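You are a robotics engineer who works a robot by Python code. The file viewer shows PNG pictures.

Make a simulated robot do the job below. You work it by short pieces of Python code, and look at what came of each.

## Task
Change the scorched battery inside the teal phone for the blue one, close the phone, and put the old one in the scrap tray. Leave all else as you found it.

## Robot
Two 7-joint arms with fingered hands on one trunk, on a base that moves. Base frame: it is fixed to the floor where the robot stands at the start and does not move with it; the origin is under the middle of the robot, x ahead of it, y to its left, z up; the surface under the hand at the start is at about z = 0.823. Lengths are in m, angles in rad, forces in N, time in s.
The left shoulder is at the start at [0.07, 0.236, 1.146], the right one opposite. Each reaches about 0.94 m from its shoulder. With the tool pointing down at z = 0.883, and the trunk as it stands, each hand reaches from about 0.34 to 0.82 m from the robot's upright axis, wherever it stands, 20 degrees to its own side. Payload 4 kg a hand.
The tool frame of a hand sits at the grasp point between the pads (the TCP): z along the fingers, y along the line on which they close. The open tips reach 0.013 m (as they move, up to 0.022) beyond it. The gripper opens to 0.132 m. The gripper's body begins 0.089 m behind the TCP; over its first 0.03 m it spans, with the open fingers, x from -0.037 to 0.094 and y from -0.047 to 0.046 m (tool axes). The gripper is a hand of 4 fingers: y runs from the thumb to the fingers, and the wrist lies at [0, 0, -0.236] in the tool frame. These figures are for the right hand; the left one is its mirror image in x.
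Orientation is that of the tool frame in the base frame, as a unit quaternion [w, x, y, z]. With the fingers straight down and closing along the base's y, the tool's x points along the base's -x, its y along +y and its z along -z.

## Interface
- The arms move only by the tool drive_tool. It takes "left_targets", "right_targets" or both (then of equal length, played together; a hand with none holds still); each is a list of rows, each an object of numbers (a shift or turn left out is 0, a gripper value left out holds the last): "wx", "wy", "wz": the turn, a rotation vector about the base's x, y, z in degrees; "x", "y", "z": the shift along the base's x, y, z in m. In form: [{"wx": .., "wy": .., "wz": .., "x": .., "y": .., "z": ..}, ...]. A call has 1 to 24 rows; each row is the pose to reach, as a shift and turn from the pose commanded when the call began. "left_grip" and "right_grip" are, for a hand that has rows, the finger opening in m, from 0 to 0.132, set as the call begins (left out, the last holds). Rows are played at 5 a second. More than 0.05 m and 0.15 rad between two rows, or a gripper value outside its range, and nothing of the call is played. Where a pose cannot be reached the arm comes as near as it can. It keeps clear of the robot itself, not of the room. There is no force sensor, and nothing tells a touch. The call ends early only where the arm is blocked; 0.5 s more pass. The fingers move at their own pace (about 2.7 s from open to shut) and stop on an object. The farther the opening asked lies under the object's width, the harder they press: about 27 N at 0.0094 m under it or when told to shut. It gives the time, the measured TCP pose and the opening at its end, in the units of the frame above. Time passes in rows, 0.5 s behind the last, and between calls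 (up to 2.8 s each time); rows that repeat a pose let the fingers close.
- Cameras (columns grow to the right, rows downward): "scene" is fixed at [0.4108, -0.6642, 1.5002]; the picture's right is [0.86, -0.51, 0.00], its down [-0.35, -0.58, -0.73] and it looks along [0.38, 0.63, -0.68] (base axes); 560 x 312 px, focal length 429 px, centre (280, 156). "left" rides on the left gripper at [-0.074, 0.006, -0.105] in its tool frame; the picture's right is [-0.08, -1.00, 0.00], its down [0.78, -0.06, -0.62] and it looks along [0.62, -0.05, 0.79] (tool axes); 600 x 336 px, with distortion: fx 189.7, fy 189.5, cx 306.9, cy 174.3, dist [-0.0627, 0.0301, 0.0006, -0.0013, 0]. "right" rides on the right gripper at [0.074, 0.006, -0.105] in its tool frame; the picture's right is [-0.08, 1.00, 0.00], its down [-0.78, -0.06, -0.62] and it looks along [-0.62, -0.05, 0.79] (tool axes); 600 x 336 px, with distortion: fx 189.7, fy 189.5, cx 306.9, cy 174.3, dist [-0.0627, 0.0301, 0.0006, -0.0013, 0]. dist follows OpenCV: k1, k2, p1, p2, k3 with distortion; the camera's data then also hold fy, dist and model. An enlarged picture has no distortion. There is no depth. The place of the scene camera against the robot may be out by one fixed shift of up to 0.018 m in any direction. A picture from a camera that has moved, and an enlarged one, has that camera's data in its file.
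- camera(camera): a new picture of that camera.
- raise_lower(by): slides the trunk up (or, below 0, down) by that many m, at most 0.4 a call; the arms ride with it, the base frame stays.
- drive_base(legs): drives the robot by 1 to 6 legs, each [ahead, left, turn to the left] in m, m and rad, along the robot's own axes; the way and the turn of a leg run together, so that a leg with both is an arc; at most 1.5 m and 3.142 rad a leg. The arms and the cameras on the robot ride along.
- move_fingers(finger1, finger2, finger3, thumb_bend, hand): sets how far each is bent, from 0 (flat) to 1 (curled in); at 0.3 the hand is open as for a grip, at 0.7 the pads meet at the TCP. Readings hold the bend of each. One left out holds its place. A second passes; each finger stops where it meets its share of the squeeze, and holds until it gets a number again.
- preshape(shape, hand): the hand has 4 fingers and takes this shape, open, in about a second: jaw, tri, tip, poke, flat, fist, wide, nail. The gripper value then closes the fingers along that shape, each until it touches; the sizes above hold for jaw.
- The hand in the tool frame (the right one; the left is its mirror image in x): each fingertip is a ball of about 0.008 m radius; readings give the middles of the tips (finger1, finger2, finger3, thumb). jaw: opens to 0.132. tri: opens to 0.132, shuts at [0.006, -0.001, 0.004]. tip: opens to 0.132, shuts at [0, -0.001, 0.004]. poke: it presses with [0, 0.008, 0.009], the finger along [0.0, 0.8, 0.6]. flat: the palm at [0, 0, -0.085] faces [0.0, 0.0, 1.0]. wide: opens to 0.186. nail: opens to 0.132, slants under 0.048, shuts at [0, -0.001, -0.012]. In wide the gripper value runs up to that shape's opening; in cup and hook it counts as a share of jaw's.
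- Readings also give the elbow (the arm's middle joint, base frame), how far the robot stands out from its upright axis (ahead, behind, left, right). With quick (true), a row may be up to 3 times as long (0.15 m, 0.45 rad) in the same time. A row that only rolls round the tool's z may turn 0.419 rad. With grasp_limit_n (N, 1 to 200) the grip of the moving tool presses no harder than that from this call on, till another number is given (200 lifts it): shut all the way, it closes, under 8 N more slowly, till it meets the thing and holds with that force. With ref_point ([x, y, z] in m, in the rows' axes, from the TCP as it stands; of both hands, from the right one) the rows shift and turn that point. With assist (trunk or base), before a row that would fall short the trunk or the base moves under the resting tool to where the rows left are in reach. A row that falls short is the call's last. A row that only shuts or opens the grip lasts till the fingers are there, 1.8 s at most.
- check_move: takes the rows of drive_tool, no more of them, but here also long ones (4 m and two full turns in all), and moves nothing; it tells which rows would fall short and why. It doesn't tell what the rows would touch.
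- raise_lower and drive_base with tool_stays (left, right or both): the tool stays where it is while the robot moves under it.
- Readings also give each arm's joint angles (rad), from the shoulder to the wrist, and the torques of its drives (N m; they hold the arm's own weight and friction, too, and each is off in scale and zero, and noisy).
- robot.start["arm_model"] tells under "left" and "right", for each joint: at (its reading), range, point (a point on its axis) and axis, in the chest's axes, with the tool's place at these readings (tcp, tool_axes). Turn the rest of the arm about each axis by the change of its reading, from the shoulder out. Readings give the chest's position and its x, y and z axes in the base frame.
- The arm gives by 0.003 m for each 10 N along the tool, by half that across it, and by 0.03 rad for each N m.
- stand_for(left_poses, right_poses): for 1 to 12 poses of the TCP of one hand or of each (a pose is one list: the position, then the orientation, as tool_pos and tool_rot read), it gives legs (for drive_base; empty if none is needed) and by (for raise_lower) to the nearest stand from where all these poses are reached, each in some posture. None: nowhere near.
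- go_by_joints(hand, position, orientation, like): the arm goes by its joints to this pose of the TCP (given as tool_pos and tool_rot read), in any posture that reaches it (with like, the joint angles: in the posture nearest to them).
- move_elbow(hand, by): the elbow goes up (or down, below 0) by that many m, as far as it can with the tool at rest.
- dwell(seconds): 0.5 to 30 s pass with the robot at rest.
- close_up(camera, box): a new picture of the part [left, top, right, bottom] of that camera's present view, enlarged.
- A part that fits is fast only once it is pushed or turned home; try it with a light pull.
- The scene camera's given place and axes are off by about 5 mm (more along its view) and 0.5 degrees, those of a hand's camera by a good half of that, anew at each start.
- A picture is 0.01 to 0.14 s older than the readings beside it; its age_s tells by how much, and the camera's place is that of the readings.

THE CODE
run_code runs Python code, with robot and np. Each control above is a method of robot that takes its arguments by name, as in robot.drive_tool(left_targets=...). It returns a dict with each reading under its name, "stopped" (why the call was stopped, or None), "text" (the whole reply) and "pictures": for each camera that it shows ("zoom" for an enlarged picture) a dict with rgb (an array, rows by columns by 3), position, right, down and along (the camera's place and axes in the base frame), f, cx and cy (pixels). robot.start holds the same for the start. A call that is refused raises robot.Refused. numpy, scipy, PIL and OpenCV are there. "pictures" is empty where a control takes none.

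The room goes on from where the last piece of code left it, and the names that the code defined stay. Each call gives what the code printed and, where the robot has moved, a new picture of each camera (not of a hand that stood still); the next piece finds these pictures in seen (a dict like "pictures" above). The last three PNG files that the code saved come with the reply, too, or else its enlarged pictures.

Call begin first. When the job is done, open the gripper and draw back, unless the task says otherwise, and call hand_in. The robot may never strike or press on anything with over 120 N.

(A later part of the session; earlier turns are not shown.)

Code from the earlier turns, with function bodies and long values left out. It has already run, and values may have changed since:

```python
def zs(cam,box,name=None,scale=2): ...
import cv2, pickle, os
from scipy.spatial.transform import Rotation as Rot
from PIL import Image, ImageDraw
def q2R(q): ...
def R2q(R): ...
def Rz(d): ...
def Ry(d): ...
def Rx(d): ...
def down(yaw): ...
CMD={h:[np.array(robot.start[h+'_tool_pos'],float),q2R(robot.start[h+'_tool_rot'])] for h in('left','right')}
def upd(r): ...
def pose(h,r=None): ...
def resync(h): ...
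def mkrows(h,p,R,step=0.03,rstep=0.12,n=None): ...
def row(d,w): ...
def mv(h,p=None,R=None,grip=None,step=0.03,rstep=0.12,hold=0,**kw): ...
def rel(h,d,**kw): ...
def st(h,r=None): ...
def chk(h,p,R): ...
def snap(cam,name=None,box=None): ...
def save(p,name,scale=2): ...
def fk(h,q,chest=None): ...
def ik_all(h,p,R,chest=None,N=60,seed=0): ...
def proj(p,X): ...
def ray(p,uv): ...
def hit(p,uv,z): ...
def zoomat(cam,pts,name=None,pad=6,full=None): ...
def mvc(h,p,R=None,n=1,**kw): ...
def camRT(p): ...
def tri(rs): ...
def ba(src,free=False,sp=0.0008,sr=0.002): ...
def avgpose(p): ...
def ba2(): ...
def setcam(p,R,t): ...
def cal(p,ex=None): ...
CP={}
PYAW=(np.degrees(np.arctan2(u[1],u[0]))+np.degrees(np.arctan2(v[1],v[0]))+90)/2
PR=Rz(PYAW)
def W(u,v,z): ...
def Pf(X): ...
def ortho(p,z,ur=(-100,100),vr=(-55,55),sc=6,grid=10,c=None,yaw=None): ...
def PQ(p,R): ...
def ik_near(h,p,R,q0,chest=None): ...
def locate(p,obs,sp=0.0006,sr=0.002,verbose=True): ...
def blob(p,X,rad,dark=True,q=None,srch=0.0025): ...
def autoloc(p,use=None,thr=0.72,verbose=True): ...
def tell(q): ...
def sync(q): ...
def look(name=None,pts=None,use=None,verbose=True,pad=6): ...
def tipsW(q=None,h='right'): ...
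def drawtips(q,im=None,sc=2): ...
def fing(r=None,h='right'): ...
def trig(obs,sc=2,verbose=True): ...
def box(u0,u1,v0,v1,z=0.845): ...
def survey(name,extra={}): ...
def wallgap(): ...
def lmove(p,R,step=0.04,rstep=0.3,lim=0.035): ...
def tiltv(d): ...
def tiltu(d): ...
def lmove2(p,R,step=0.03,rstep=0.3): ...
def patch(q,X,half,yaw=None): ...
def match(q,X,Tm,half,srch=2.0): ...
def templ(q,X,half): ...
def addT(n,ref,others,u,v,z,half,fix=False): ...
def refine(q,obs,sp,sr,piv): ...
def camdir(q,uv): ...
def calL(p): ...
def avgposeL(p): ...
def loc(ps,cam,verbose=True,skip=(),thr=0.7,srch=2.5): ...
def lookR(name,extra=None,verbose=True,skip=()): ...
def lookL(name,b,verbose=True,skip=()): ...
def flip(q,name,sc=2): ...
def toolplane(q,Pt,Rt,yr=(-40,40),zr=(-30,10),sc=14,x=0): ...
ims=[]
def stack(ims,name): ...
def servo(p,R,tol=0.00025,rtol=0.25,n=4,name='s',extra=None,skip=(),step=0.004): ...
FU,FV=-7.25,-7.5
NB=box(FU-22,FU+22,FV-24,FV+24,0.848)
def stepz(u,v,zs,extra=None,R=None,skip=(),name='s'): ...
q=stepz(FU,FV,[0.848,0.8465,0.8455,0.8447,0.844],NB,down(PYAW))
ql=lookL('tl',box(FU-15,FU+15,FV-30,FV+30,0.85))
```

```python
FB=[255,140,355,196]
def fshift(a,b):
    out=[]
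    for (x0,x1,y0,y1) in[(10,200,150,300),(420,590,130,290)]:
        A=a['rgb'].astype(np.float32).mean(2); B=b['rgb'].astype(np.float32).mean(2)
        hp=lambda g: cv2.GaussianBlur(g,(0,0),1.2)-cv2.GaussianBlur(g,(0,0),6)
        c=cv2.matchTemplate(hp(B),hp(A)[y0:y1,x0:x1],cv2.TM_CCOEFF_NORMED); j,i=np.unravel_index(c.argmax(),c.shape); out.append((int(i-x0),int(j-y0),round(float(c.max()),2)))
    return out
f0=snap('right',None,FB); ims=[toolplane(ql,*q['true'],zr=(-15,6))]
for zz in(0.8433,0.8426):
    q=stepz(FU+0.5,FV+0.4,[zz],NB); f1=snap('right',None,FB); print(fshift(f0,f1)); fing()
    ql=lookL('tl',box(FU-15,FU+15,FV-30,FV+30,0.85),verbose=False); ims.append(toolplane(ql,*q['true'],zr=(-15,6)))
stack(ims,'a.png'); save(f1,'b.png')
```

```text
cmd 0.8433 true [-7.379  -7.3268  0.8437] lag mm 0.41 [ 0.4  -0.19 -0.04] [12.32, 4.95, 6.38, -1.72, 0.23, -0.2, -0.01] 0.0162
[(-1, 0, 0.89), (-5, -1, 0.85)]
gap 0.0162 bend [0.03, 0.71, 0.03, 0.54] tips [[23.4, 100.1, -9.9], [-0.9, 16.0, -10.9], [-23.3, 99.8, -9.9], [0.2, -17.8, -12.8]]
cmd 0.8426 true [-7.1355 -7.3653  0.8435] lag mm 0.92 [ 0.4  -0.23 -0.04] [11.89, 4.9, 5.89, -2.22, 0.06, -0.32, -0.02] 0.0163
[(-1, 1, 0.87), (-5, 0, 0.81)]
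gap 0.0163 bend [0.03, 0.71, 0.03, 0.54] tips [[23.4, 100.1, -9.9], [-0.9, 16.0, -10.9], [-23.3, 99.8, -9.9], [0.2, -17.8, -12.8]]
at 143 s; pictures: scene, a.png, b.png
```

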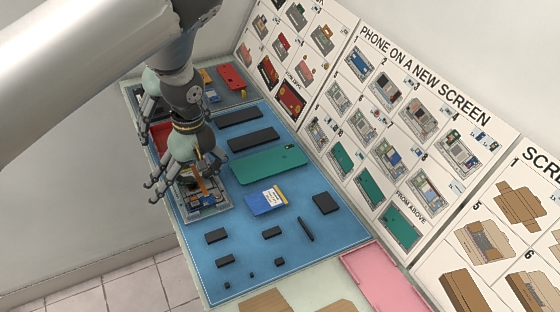

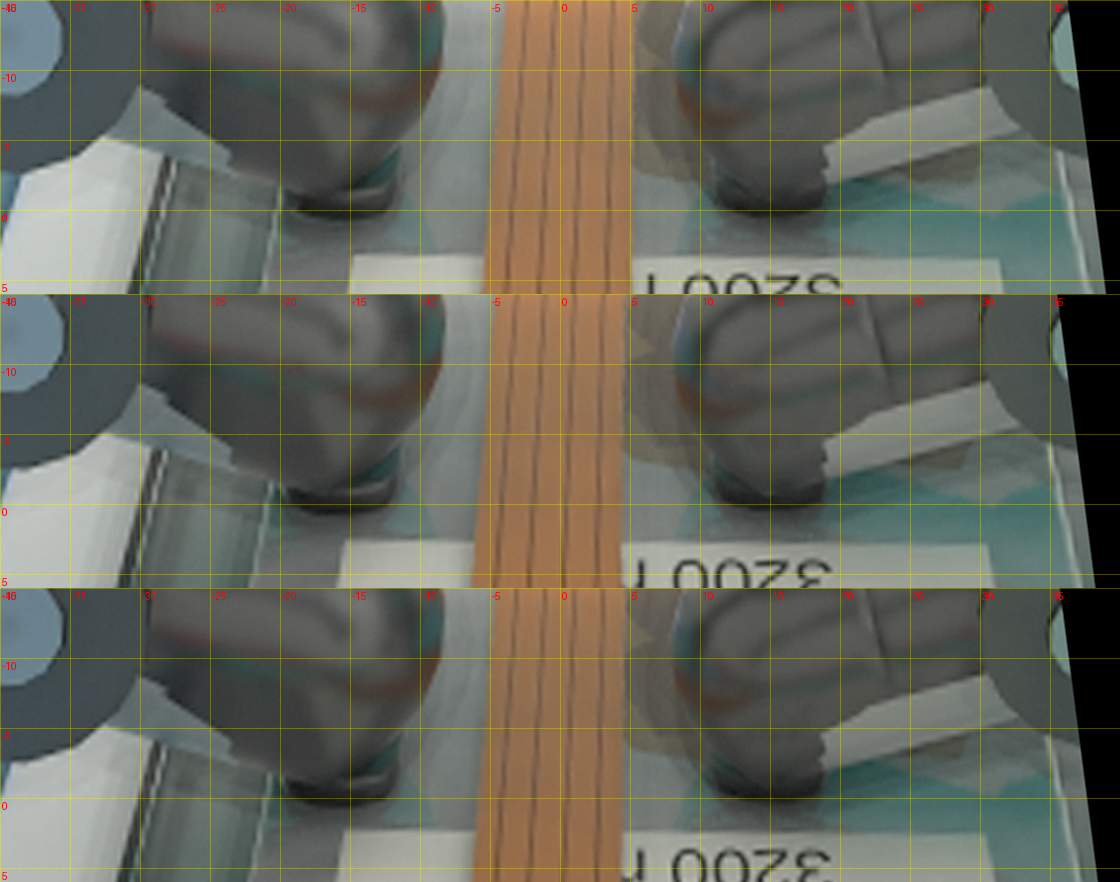

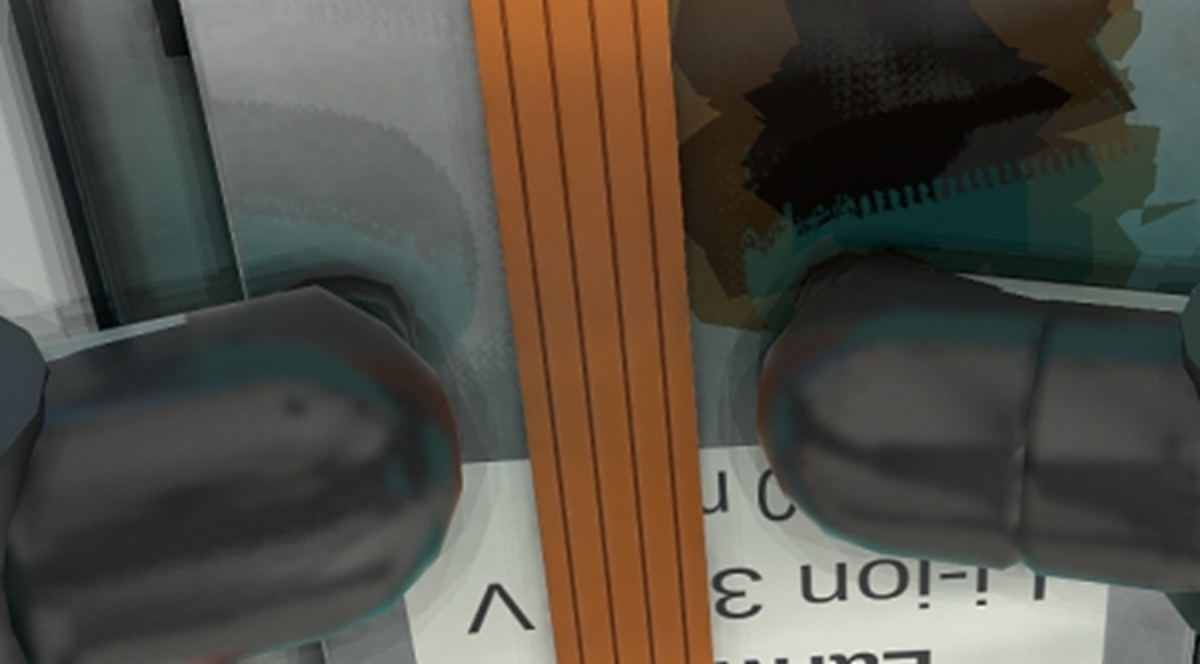

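```python
mv('right',W(FU+0.5,FV+0.2,0.8430),hold=0)
r=mv('right',grip=0.0,hold=8,grasp_limit_n=5); fing(); st('right')
q=lookR('fg',NB); ql=lookL('tl',box(FU-15,FU+15,FV-30,FV+30,0.85)); flip(ql,'a.png'); save(snap('right',None,FB),'b.png')
```

```text
gap 0.0037 bend [0.23, 0.74, 0.22, 0.88] tips [[22.7, 82.4, 2.0], [0.0, 10.2, -9.7], [-23.3, 83.0, 0.5], [-0.6, -11.8, -11.9]]
right t 146.4 pos [ 0.5785 -0.0526  0.8444] err mm [-0.7 -0.4  1.4] rot err [ 0.26  0.39 -0.12] gap 0.0037 q [1.97, -0.063, -2.274, 1.784, -0.784, 0.255, 0.321] tq [12.4, 6.14, 6.08, -3.12, -0.15, -0.85, -0.02]
right marks 16 dx [ 0.4 -0.1 -0.4 -0.3 -0.1  1.2] err max 0.10 med 0.03 []
true tool: u,v,z [-6.9907 -7.4377  0.8441] rot about u,v,z [ 0.41 -0.19 -0.03]
left marks 12 dx [-0.1 -0.2 -0.5 -2.7 -0.5 -2.2] err max 0.17 med 0.04 []
at 146 s; pictures: scene, right, a.png, b.png
```

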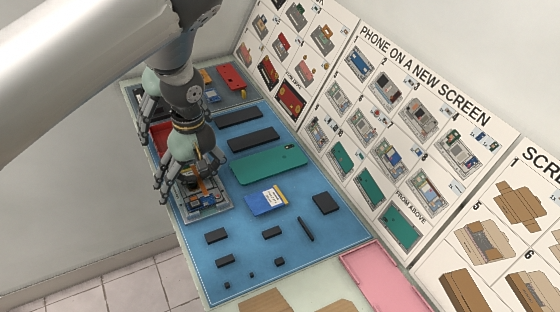

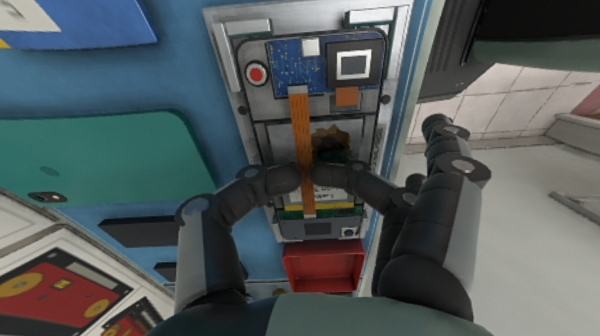

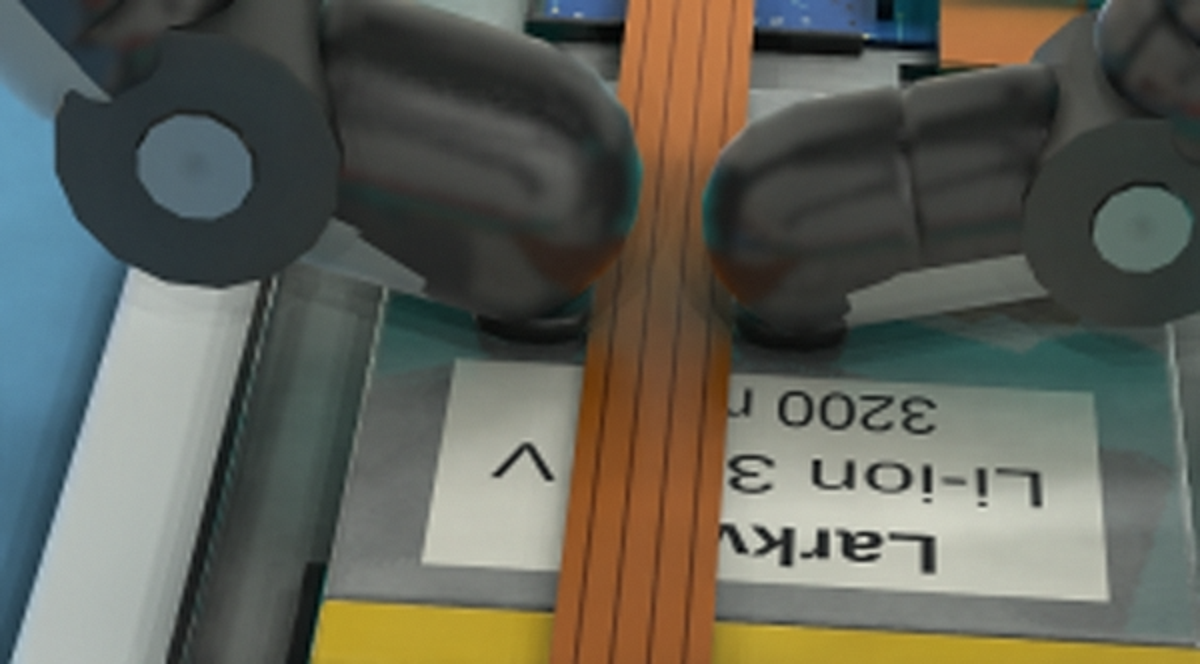

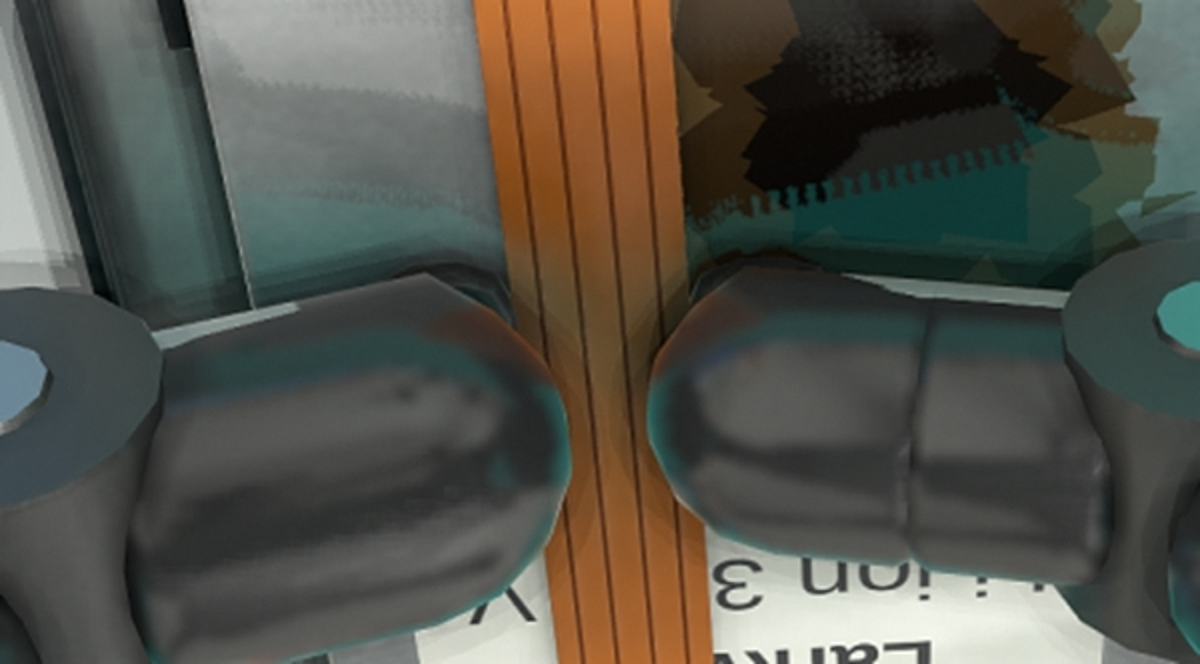

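```python
def capfind(q,X,yaw=None,hu=6,hv=9,dbg=None):
    sc=10; U,V=np.meshgrid(np.arange(-hu*sc,hu*sc+1)/sc*1e-3,np.arange(-hv*sc,hv*sc+1)/sc*1e-3)
    Rr=PR if yaw is None else Rz(yaw)
    uv=(proj(q,X+np.c_[U.ravel(),V.ravel(),0*U.ravel()]@Rr.T)-0.5).astype(np.float32).reshape(U.shape+(2,))
    a=cv2.remap(q['rgb'],uv[...,0],uv[...,1],cv2.INTER_LINEAR).astype(np.float32)
    mn=a.min(2); sat=(a.max(2)-mn)/(a.max(2)+1)
    sco=cv2.GaussianBlur(mn*(sat<0.3),(0,0),1)
    k=np.zeros((121,61),np.float32); k[10:111,10:51]=1; k-=k.mean()
    c=cv2.matchTemplate(sco,k,cv2.TM_CCOEFF_NORMED); j,i=np.unravel_index(c.argmax(),c.shape)
    cu,cv=i+30,j+60
    lvl=np.median(sco[cv-35:cv+35,cu-12:cu+12]); out=np.median(sco[max(0,cv-60):cv+61,max(0,cu-30):cu+31][k<0])
    m=np.zeros_like(sco); m[cv-57:cv+58,cu-27:cu+28]=1; m=(sco>(lvl+out)/2)*m
    m=cv2.morphologyEx(m.astype(np.uint8),cv2.MORPH_OPEN,np.ones((9,9),np.uint8))
    if dbg is not None:
        b=a.astype(np.uint8).copy(); e=cv2.morphologyEx(m,cv2.MORPH_GRADIENT,np.ones((2,2),np.uint8))>0; b[e]=[255,0,0]; dbg.append(b)
    if m.sum()<1500: return None,0,0
    jj,ii=np.nonzero(m)
    return X+Rr@np.array([(ii.mean()-hu*sc)/sc*1e-3,(jj.mean()-hv*sc)/sc*1e-3,0]),float(c.max()),m.sum()/100
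def zoomcam(cam,ref,pts,pad=1):
    f=snap(cam); f=setcam(f,*camRT(ref)); z=zoomat(cam,pts,full=f,pad=pad); return setcam(z,*camRT(ref))
def around(X,r=0.012): return np.array([X+[a,b,0] for a in(-r,r) for b in(-r,r)])
def flexmeas(qr,ql,guess,save_=None):
    out=[];dbg=[];ims=[]
    for X in guess:
        zr=zoomcam('right',qr,around(X)); zl=zoomcam('left',ql,around(X)); ims+=[zr['rgb'][::-1,::-1][:,134:466],zl['rgb'][::-1,::-1][:,134:466]]
        for it in range(2):
            a,ca,aa=capfind(zr,X,dbg=dbg if it else None); b,cb,ab=capfind(zl,X,dbg=dbg if it else None)
            if a is None or b is None: break
            X=tri([(zr['position'],a-zr['position']),(zl['position'],b-zl['position'])])
        print('  cap',np.round(Pf(X),4),'corr %.2f %.2f area %.0f %.0f'%(ca,cb,aa,ab), 'miss %.2f'%(np.linalg.norm(a-b)*1e3) if a is not None and b is not None else 'single: %s'%(Pf(a) if a is not None else None))
        out.append(X)
    if save_:
        Image.fromarray(np.vstack([np.hstack(ims[:2]),np.hstack(ims[2:])])).resize((996,996),Image.BICUBIC).save(save_)
    return out
CAP0=[W(-57.5,-7.9,0.8478),W(43,-7.9,0.8478)]
caps=flexmeas(q,ql,CAP0)
Pg,Rg=q['true']; FLEX_GRASP=q['true']; CAPT=[Rg.T@(c-Pg) for c in caps]; print(CAPT)
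for zz in(0.8445,0.846,0.8475):
    q=stepz(FU+0.3,FV+0.1,[zz],NB); ql=lookL('tl',box(FU-15,FU+15,FV-30,FV+30,0.85),verbose=False)
    caps=flexmeas(q,ql,caps,'b.png')
flip(ql,'a.png')
```

```text
cap [-57.6829  -7.8452   0.8478] corr 0.96 0.93 area 39 43 miss 0.11
  cap [43.0257 -7.9735  0.8477] corr 0.97 0.96 area 41 43 miss 0.04
[array([ 0.0507, -0.0004, -0.0038]), array([-0.05  , -0.0005, -0.0034])]
cmd 0.8445 true [-7.8995 -8.3023  0.8453] lag mm 0.82 [ 0.34 -0.25 -0.1 ] [12.95, 5.51, 6.7, -2.36, 0.09, -0.01, 0.05] 0.0028
  cap [-58.5164  -9.0008   0.8489] corr 0.96 0.94 area 40 43 miss 0.15
  cap [42.2423 -9.4752  0.8484] corr 0.97 0.96 area 41 43 miss 0.02
cmd 0.8460 true [-7.8185 -7.6716  0.8455] lag mm -0.53 [ 0.41 -0.19 -0.07] [11.68, 5.56, 6.16, -1.92, 0.03, -0.07, -0.03] 0.0028
  cap [-58.4444  -8.57     0.849 ] corr 0.96 0.92 area 40 43 miss 0.05
  cap [42.2678 -8.9562  0.8486] corr 0.96 0.95 area 41 43 miss 0.05
cmd 0.8475 true [-7.2768 -7.9746  0.8476] lag mm 0.14 [ 0.38 -0.2  -0.05] [12.74, 6.2, 6.45, -2.02, 0.12, -0.02, -0.05] 0.0028
  cap [-57.87    -8.7949   0.8511] corr 0.96 0.92 area 41 43 miss 0.09
  cap [42.9281 -9.1662  0.8507] corr 0.90 0.96 area 40 41 miss 0.07
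at 148 s; pictures: scene, right, b.png, a.png
```

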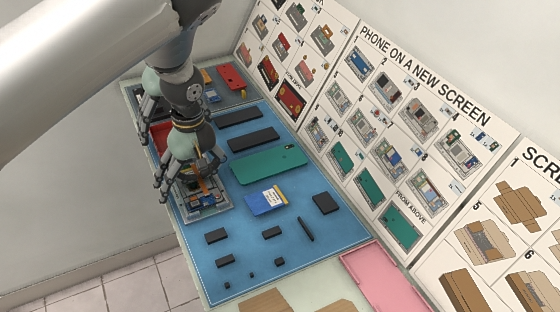

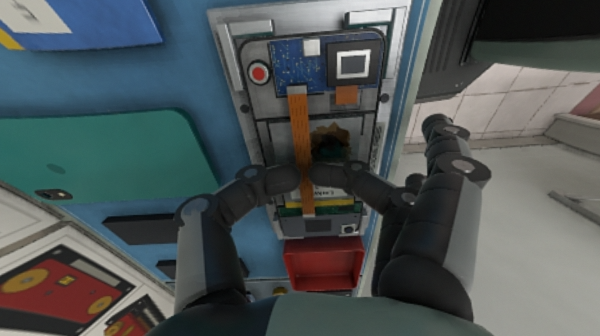

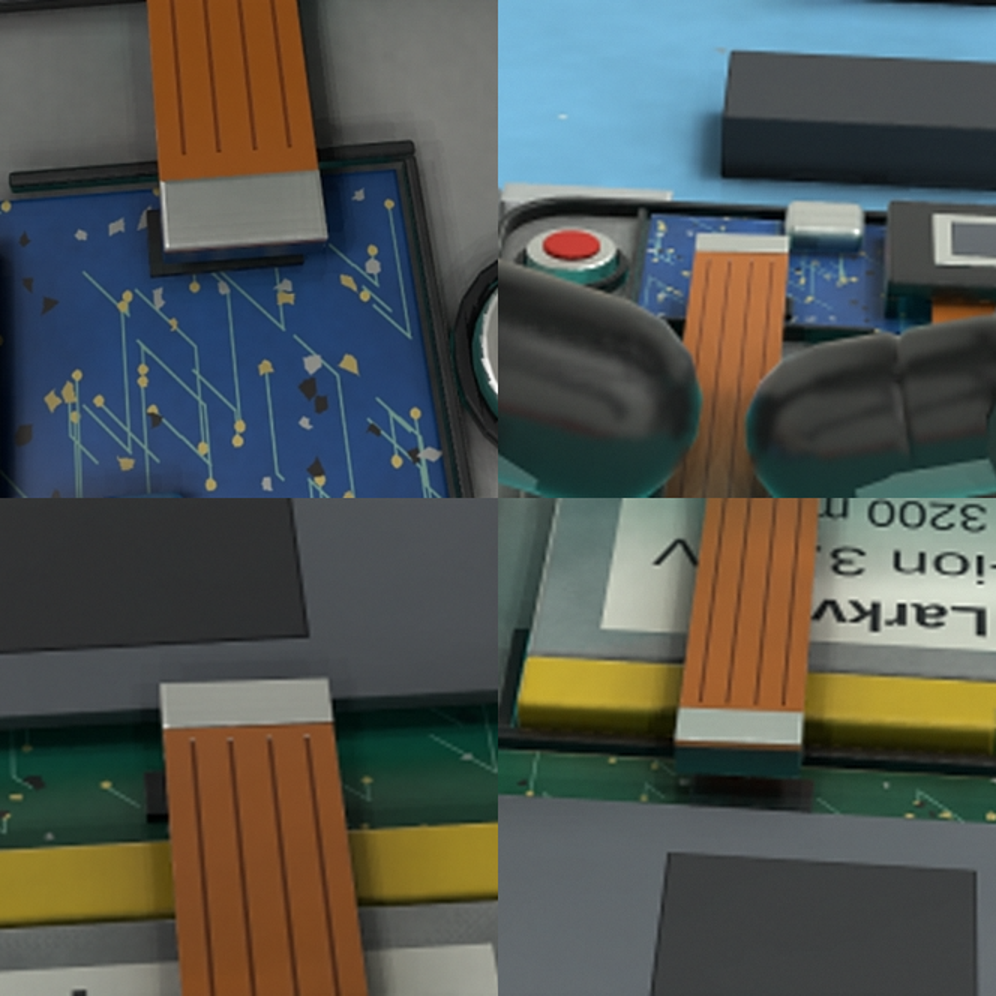

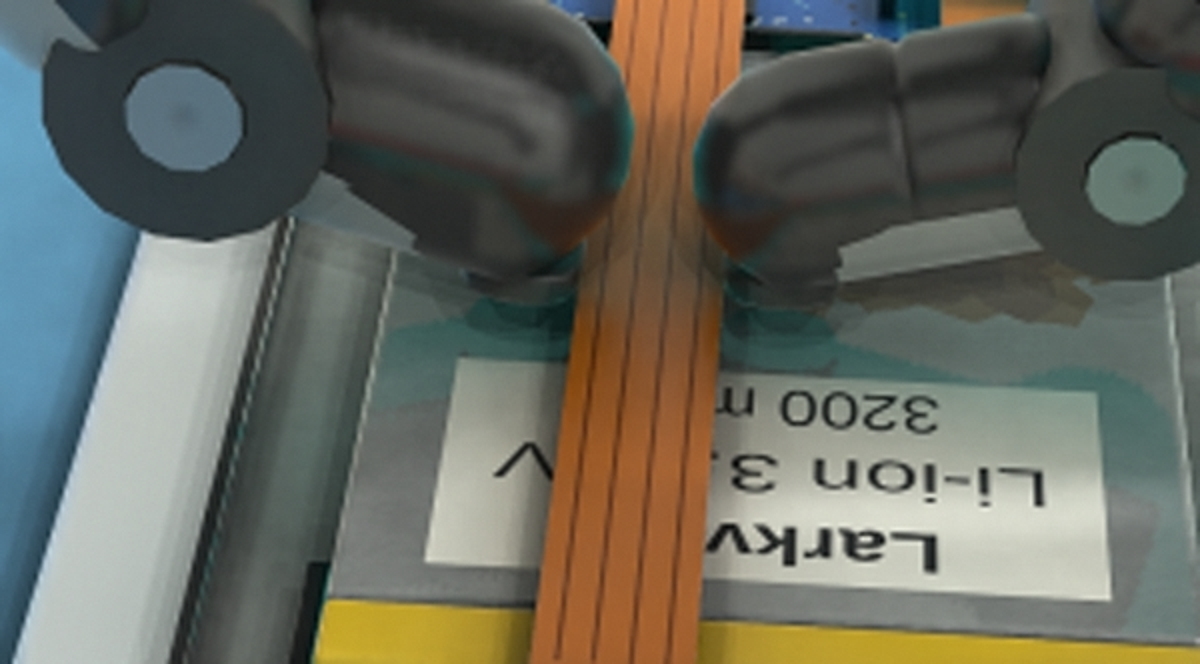

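```python
mv('right',W(FU,FV,0.856),step=0.003); mv('right',W(FU,FV,0.875),step=0.006,hold=1)
q=lookR('s',NB); ql=lookL('tl',box(FU-15,FU+15,FV-30,FV+30,0.88),verbose=False)
P,Rt=q['true']; caps=flexmeas(q,ql,[P+Rt@c for c in CAPT]); print([Rt.T@(c-P) for c in caps]); fing()
sync(q)
mv('right',W(-160,-15,0.875),down(PYAW),step=0.012,hold=2); st('right')
q=lookR('pd',box(-220,-120,-25,40,0.831))
ortho(q,0.831,ur=(-230,-100),vr=(-30,45),sc=8).save('a.png'); fing()
```

```text
right marks 13 dx [-0.9  0.5 -1.3  1.3 -0.4  0.9] err max 0.05 med 0.03 []
true tool: u,v,z [-7.07   -7.8655  0.8743] rot about u,v,z [ 0.4  -0.24 -0.09]
  cap [-57.642   -8.6619   0.8775] corr 0.83 0.92 area 45 45 miss 0.07
  cap [43.2388 -9.2187  0.8772] corr 0.85 0.83 area 44 48 miss 0.58
[array([ 0.0506, -0.0008, -0.0035]), array([-0.0503, -0.0013, -0.0027])]
gap 0.0028 bend [0.23, 0.74, 0.22, 0.88] tips [[22.7, 82.4, 2.0], [-0.7, 9.8, -9.7], [-23.3, 83.0, 0.5], [-0.6, -11.8, -11.9]]
right t 153.6 pos [ 0.5726 -0.2056  0.8756] err mm [-0.9 -0.   0.6] rot err [ 0.08 -0.08 -0.12] gap 0.0028 q [2.018, 0.412, -2.262, 2.079, -0.948, 0.127, 0.082] tq [11.37, 0.49, 7.04, -1.43, -0.06, -0.01, 0.14]
right marks 15 dx [-0.1 -0.3  0.1  0.1 -0.3  1.1] err max 0.13 med 0.07 []
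true tool: u,v,z [-160.7148  -14.2584    0.8757] rot about u,v,z [-0.1  -0.04 -0.03]
gap 0.0028 bend [0.23, 0.74, 0.22, 0.88] tips [[22.7, 82.4, 2.0], [-0.7, 9.8, -9.7], [-23.3, 83.0, 0.5], [-0.6, -11.8, -11.9]]
at 154 s; pictures: scene, right, a.png
```

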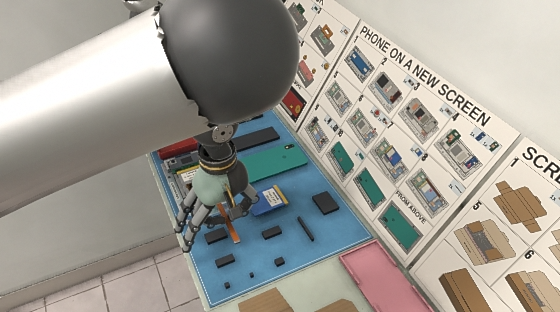

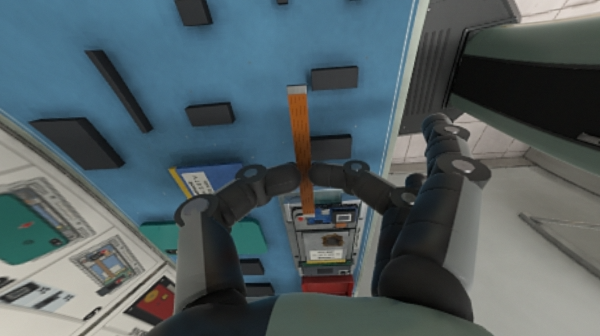

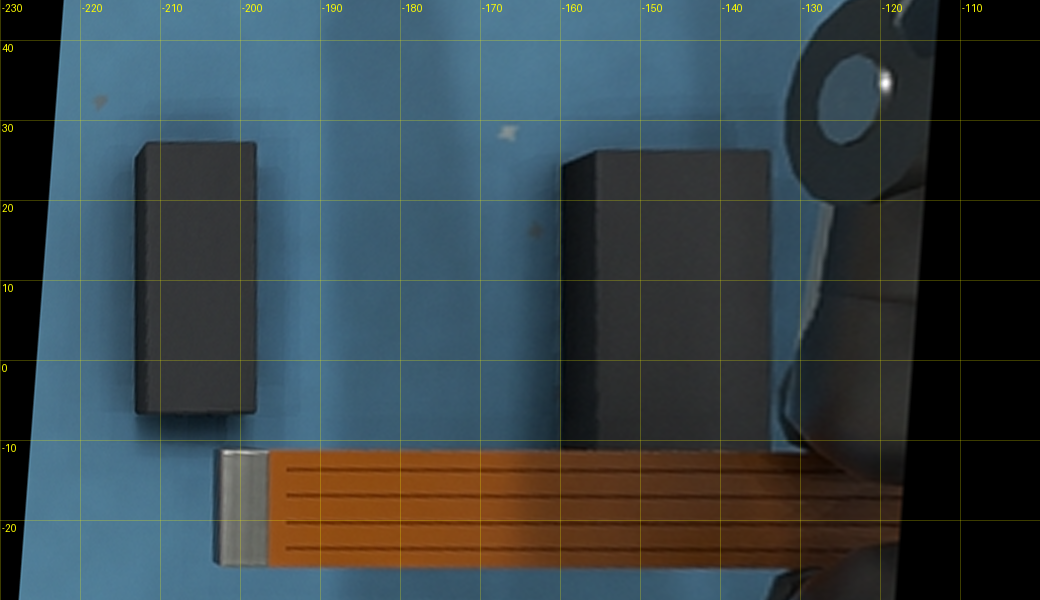

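```python
f=CP['pd*'][-1]; print('table edge',Pf(hit(f,[[428,10],[400,130]],0.82)))
PU,PV=-173,9.5
sync(q); mv('right',W(PU,PV,0.845),down(PYAW),step=0.008,hold=2)
q=lookR('pd2',box(-230,-125,-20,40,0.831))
a=ortho(CP['pd'],0.831,ur=(-230,-120),vr=(-15,35),sc=10); b=ortho(q,0.831,ur=(-230,-120),vr=(-15,35),sc=10); stack([a,b],'a.png')
def capsR(q,guessT,dbg=False):
    "caps from the right camera alone: strip level in the world, caps 100.5 apart"
    P,Rt=q['true']; rs=[]
    for c in guessT:
        X=P+Rt@c; zr=zoomcam('right',q,around(X)); a,ca,aa=capfind(zr,X); rs.append(a-zr['position'])
    o=zr['position']; d=[r/-r[2] for r in rs]; h=0.1005/np.linalg.norm(d[0]-d[1]); Xs=[o+x*h for x in d]
    print('  caps',np.round(Pf(Xs[0]),4),np.round(Pf(Xs[1]),4),'in tool',[np.round(Rt.T@(X-P)*1e3,2) for X in Xs]); return Xs
capsR(q,CAPT)
```

```text
table edge [[-240.9747   72.2401    0.82  ]
 [-155.4795   72.5984    0.82  ]]
right marks 10 dx [-0.7  0.4 -0.6  0.2  1.3  1.9] err max 0.18 med 0.06 []
true tool: u,v,z [-172.6706    8.7538    0.8449] rot about u,v,z [0.04 0.01 0.  ]
  caps [-223.1042    7.7542    0.8478] [-122.6046    7.4841    0.8478] in tool [array([50.43, -1.  , -2.96]), array([-50.07,  -1.27,  -2.97])]
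at 155 s; pictures: scene, right, a.png
```

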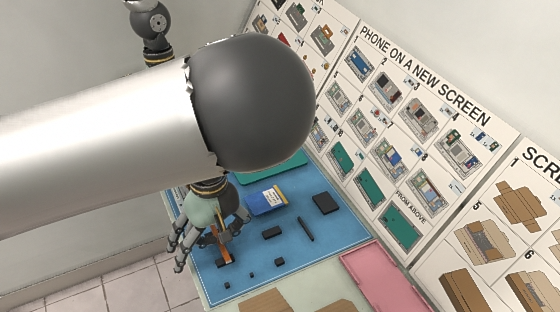

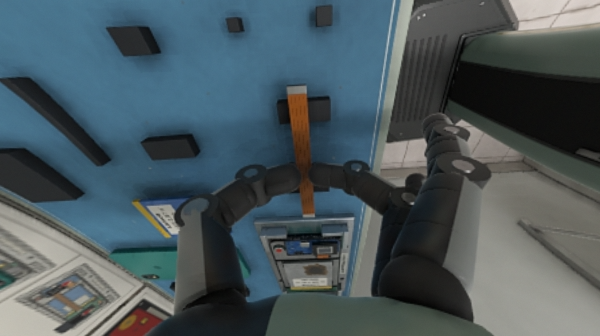

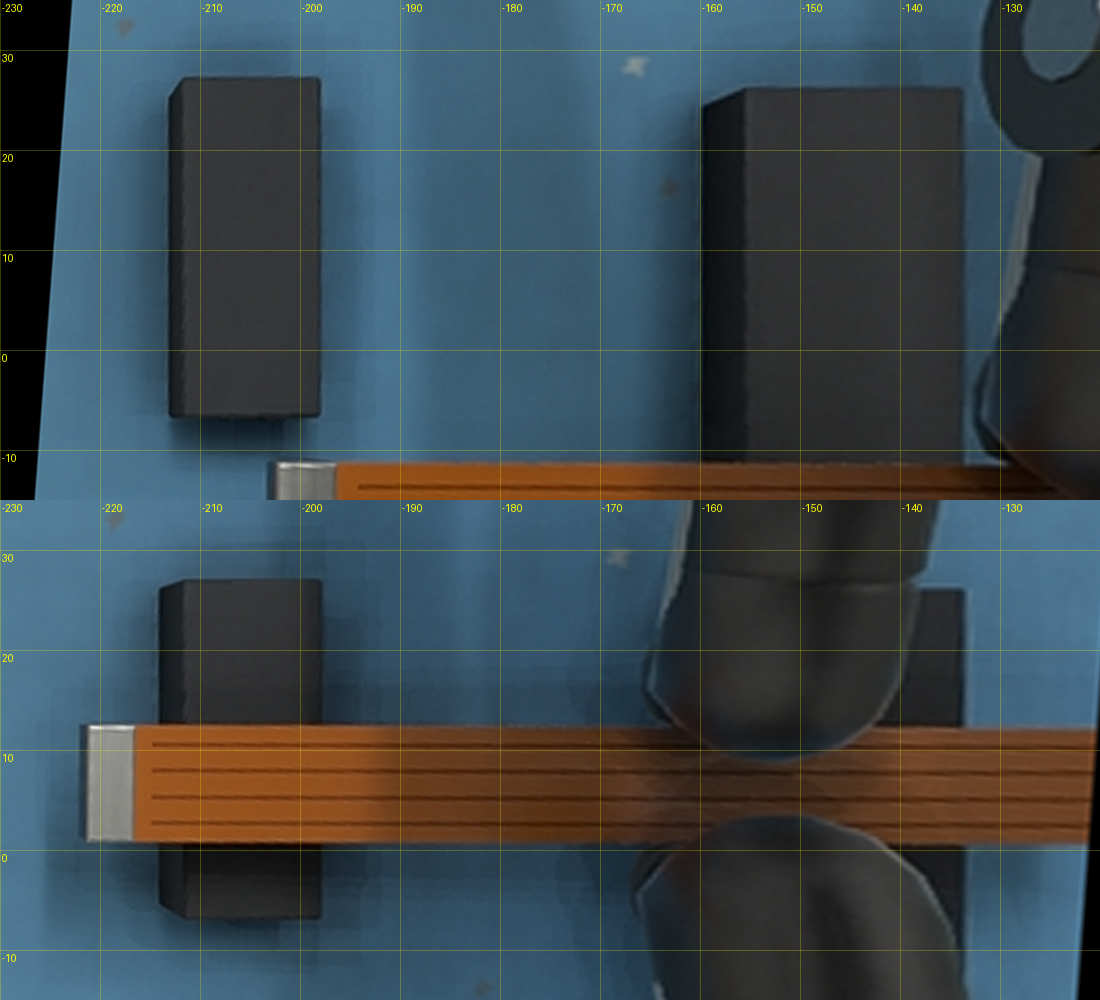

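```python
addT('pa','pd',['pd2'],-198,27.3,0.831,2.5,fix=True); addT('pb','pd',['pd2'],-198,-6.5,0.831,2.5,fix=True); addT('pc','pd',['pd2'],-133.7,26.3,0.831,2.5,fix=True)
for n,(a,b) in {'m1':(-217.4,32.4),'m2':(-166.4,28.4)}.items():
    uv=proj(CP['pd'],W(a,b,0.831)); X=Pf(hit(CP['pd'],uv,0.8227)[0]); addT(n,'pd',['pd2'],X[0],X[1],0.8227,2.2,fix=True)
PB=box(-230,-150,-20,40,0.831)
sync(q)
for zz in(0.836,0.831,0.8296,0.8288):
    q=stepz(PU,PV,[zz],PB,down(PYAW)); capsR(q,CAPT)
save(q,'a.png')
ql=lookL('tl',box(-230,-120,-25,45,0.835)); flip(ql,'b.png')
```

```text
pa [-198.      27.3      0.831] [0.95]
pb [-198.      -6.5      0.831] [0.86]
pc [-133.7     26.3      0.831] [0.72]
m1 [-216.3561   34.6154    0.8227] [0.97]
m2 [-162.5488   30.3952    0.8227] [0.97]
cmd 0.8360 true [-172.9546    9.8278    0.8361] lag mm 0.11 [ 0.02 -0.06 -0.1 ] [11.58, 0.19, 7.01, -0.16, -0.1, -0.07, 0.03] 0.0028
  caps [-223.4136    8.9361    0.8391] [-122.9147    8.4521    0.8391] in tool [array([50.45, -0.98, -3.09]), array([-50.05,  -1.29,  -2.98])]
cmd 0.8310 true [-172.0896   10.3302    0.831 ] lag mm -0.03 [-0.05 -0.08 -0.09] [10.89, 1.55, 6.87, 0.63, 0.08, -0.23, 0.01] 0.0028
  caps [-222.5554    9.4358    0.834 ] [-122.0565    8.9655    0.834 ] in tool [array([50.46, -0.98, -3.12]), array([-50.04,  -1.29,  -2.98])]
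cmd 0.8296 true [-171.9102    9.7268    0.8291] lag mm -0.50 [ 0.04 -0.1  -0.07] [12.37, 0.51, 7.07, 1.58, -0.07, -0.17, 0.04] 0.0028
  caps [-222.5683    8.9068    0.8326] [-122.0695    8.4186    0.8326] in tool [array([50.65, -0.88, -3.63]), array([-49.85,  -1.25,  -3.46])]
cmd 0.8288 true [-172.2352   10.1351    0.829 ] lag mm 0.25 [-0.04 -0.08 -0.09] [11.85, 1.25, 7.32, 1.88, -0.05, 0.07, 0.04] 0.0028
  caps [-222.8973    9.3417    0.8327] [-122.3988    8.7809    0.8327] in tool [array([50.66, -0.87, -3.69]), array([-49.84,  -1.28,  -3.55])]
left marks 17 dx [-0.8 -1.3  0.  -3.8  0.  -2.9] err max 0.22 med 0.06 []
at 160 s; pictures: scene, right, a.png, b.png
```

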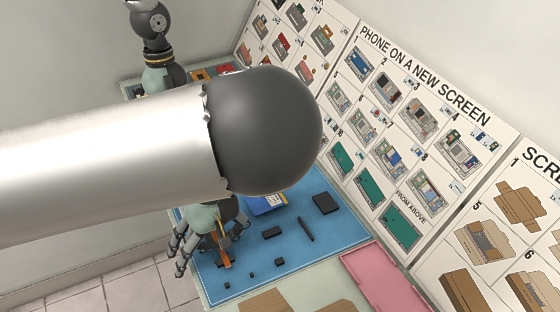

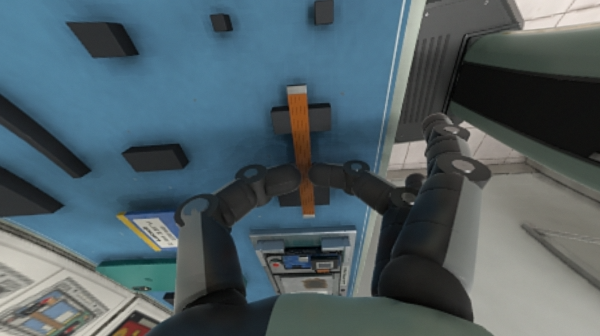

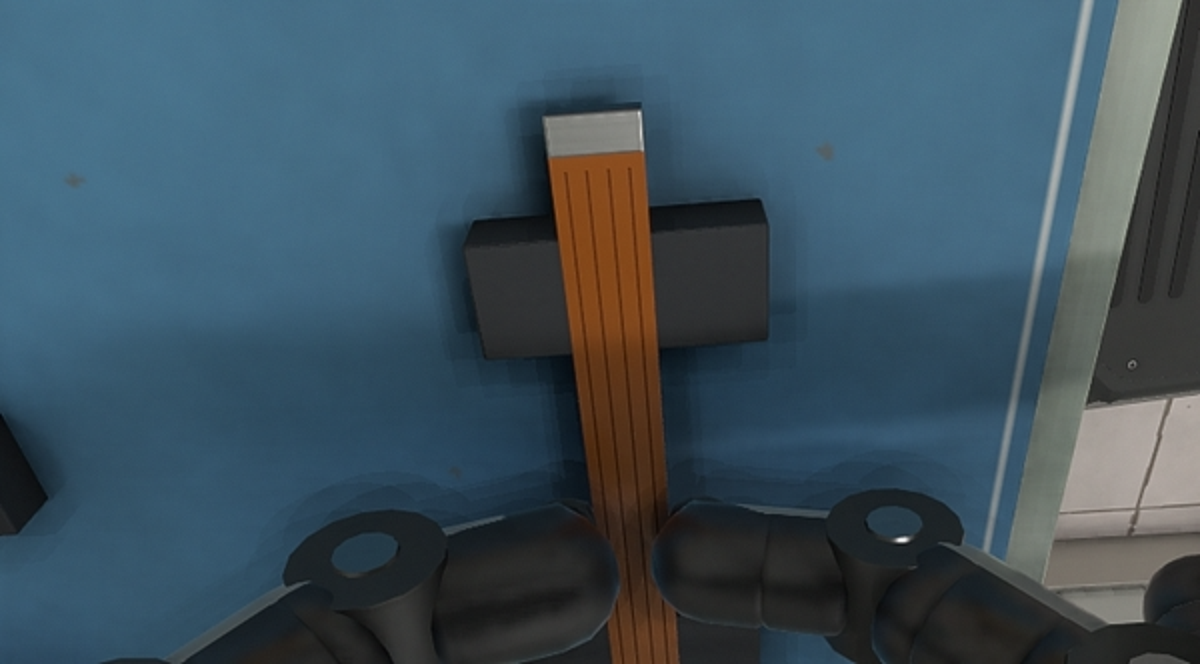

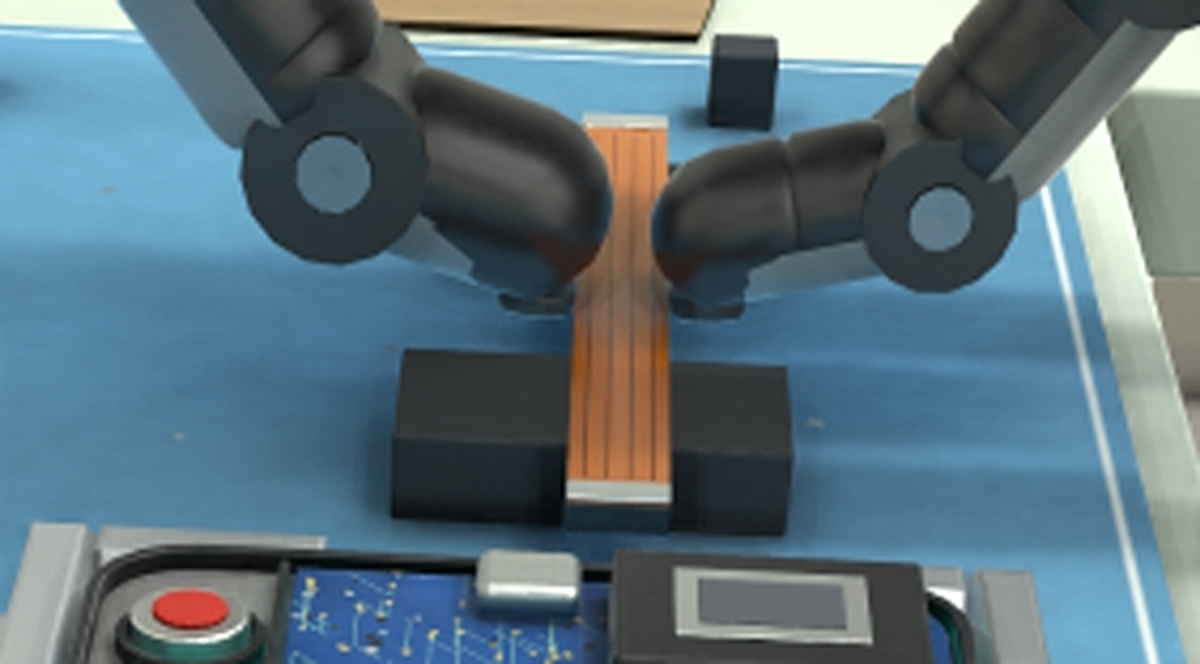

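```python
FLEX_REL=q['true']
mv('right',grip=0.02,hold=8); fing()
q=lookR('s',PB); capsR(q,CAPT)
sync(q); mv('right',W(PU,PV,0.86),step=0.006,hold=1)
q=lookR('s',PB); P,Rt=q['true']
FCAP=capsR(q,[Rt.T@(W(a,9,0.8325)-P) for a in(-222.9,-122.4)])
save(q,'a.png')
```

```text
gap 0.019 bend [0.01, 0.7, 0.02, 0.54] tips [[22.8, 103.7, -12.7], [0.2, 18.0, -9.8], [-22.5, 100.8, -10.6], [-0.1, -19.2, -12.4]]
right marks 12 dx [-0.7  0.1  0.1  1.5  0.4 -0.9] err max 0.37 med 0.10 ['red']
true tool: u,v,z [-172.3367   10.4397    0.8286] rot about u,v,z [-0.01 -0.08 -0.12]
  caps [-222.9305    9.5066    0.8325] [-122.4315    9.0407    0.8325] in tool [array([50.59, -1.04, -4.  ]), array([-49.91,  -1.3 ,  -3.86])]
right marks 22 dx [-0.5  0.  -0.9  1.   0.4  0.5] err max 0.19 med 0.06 []
true tool: u,v,z [-173.1573    8.7176    0.8601] rot about u,v,z [-0.07 -0.04 -0.06]
  caps [-222.9469    9.4235    0.8326] [-122.4474    9.1238    0.8326] in tool [array([49.81,  0.69, 27.39]), array([-50.69,   0.49,  27.47])]
at 164 s; pictures: scene, right, a.png
```

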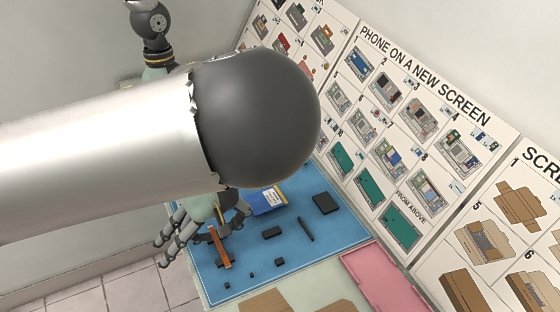

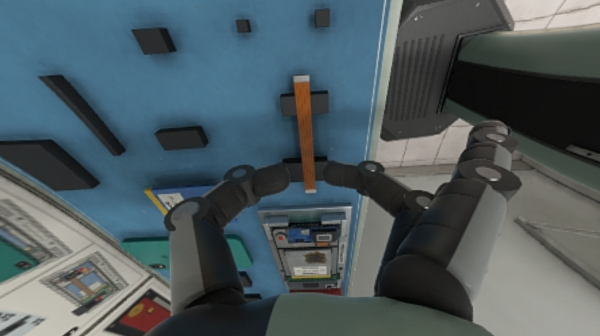

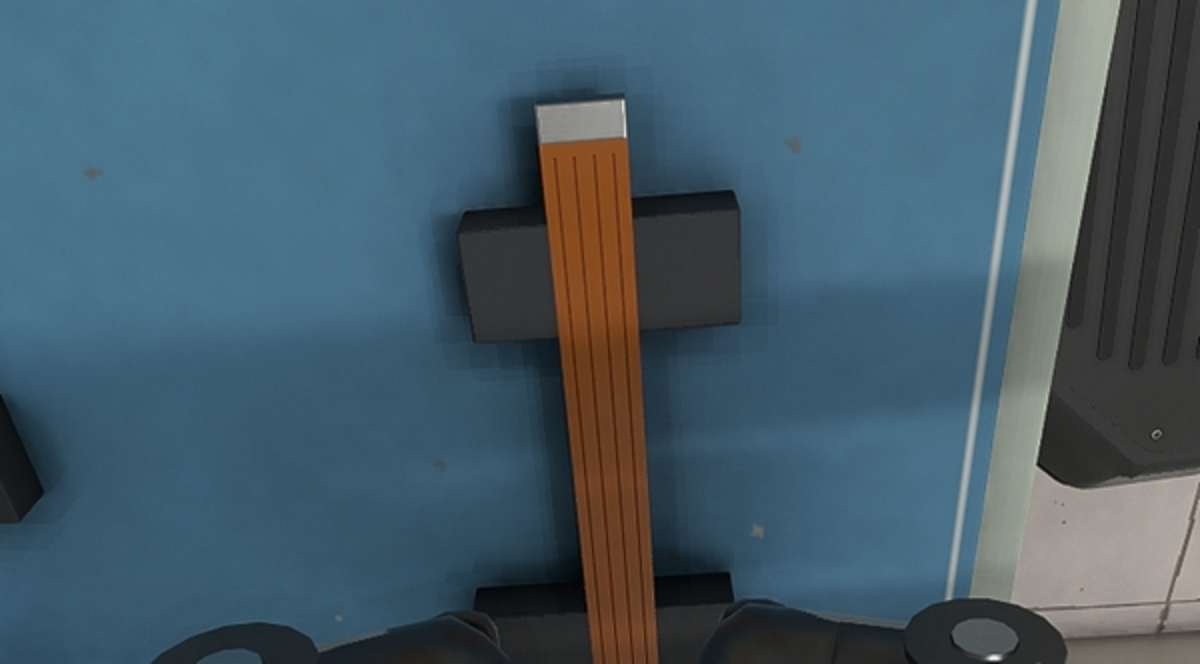

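```python
sync(q); mv('right',W(PU,PV,0.90),step=0.015); mv('right',W(-20,0,0.935),down(PYAW),grip=0.056,hold=3)
ims=[]
for g in(0.056,0.048):
    r=mv('right',grip=g,hold=5); fing()
    P=pose('right')[0]
    qr=lookR('t0',verbose=False); ql=lookL('tl0',np.array([P+PR@[0,a,b] for a in(-0.06,0.06) for b in(-0.01,0.03)]),verbose=False)
    ims.append(toolplane(ql,*qr['true'],yr=(-50,50),zr=(-20,5),sc=12))
stack(ims,'a.png')
q=survey('i4')
stack([ortho(CP['i4M'],0.8445,ur=(-45,45),vr=(24,42),sc=13,grid=5),ortho(CP['i3M'],0.8445,ur=(-45,45),vr=(24,48),sc=13,grid=5),ortho(CP['i3M'],0.8445,ur=(-45,45),vr=(-42,-24),sc=13,grid=5),ortho(CP['i4M'],0.8445,ur=(-45,45),vr=(-42,-24),sc=13,grid=5)],'b.png')
```

```text
gap 0.0554 bend [0.01, 0.55, 0.02, 0.42] tips [[22.8, 103.7, -12.7], [-0.1, 36.0, -4.8], [-22.5, 100.8, -10.6], [0.6, -36.4, -6.5]]
gap 0.0488 bend [0.0, 0.59, 0.01, 0.42] tips [[22.8, 103.7, -12.7], [0.2, 32.2, -11.6], [-22.8, 101.9, -12.2], [-0.1, -33.7, -12.4]]
['sFa 0.73', 'sFb 0.79', 'sNa 0.93', 'sNb 0.92', 'k1 0.78']
loc: dx mm [ 0.07 -0.47  0.12] dr mrad [-0.5  0.3  1.5] px 0.28
true tool: u,v,z [-19.7476  -0.5154   0.9359] rot about u,v,z [ 0.04  0.07 -0.02]
at 170 s; pictures: scene, right, a.png, b.png
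```

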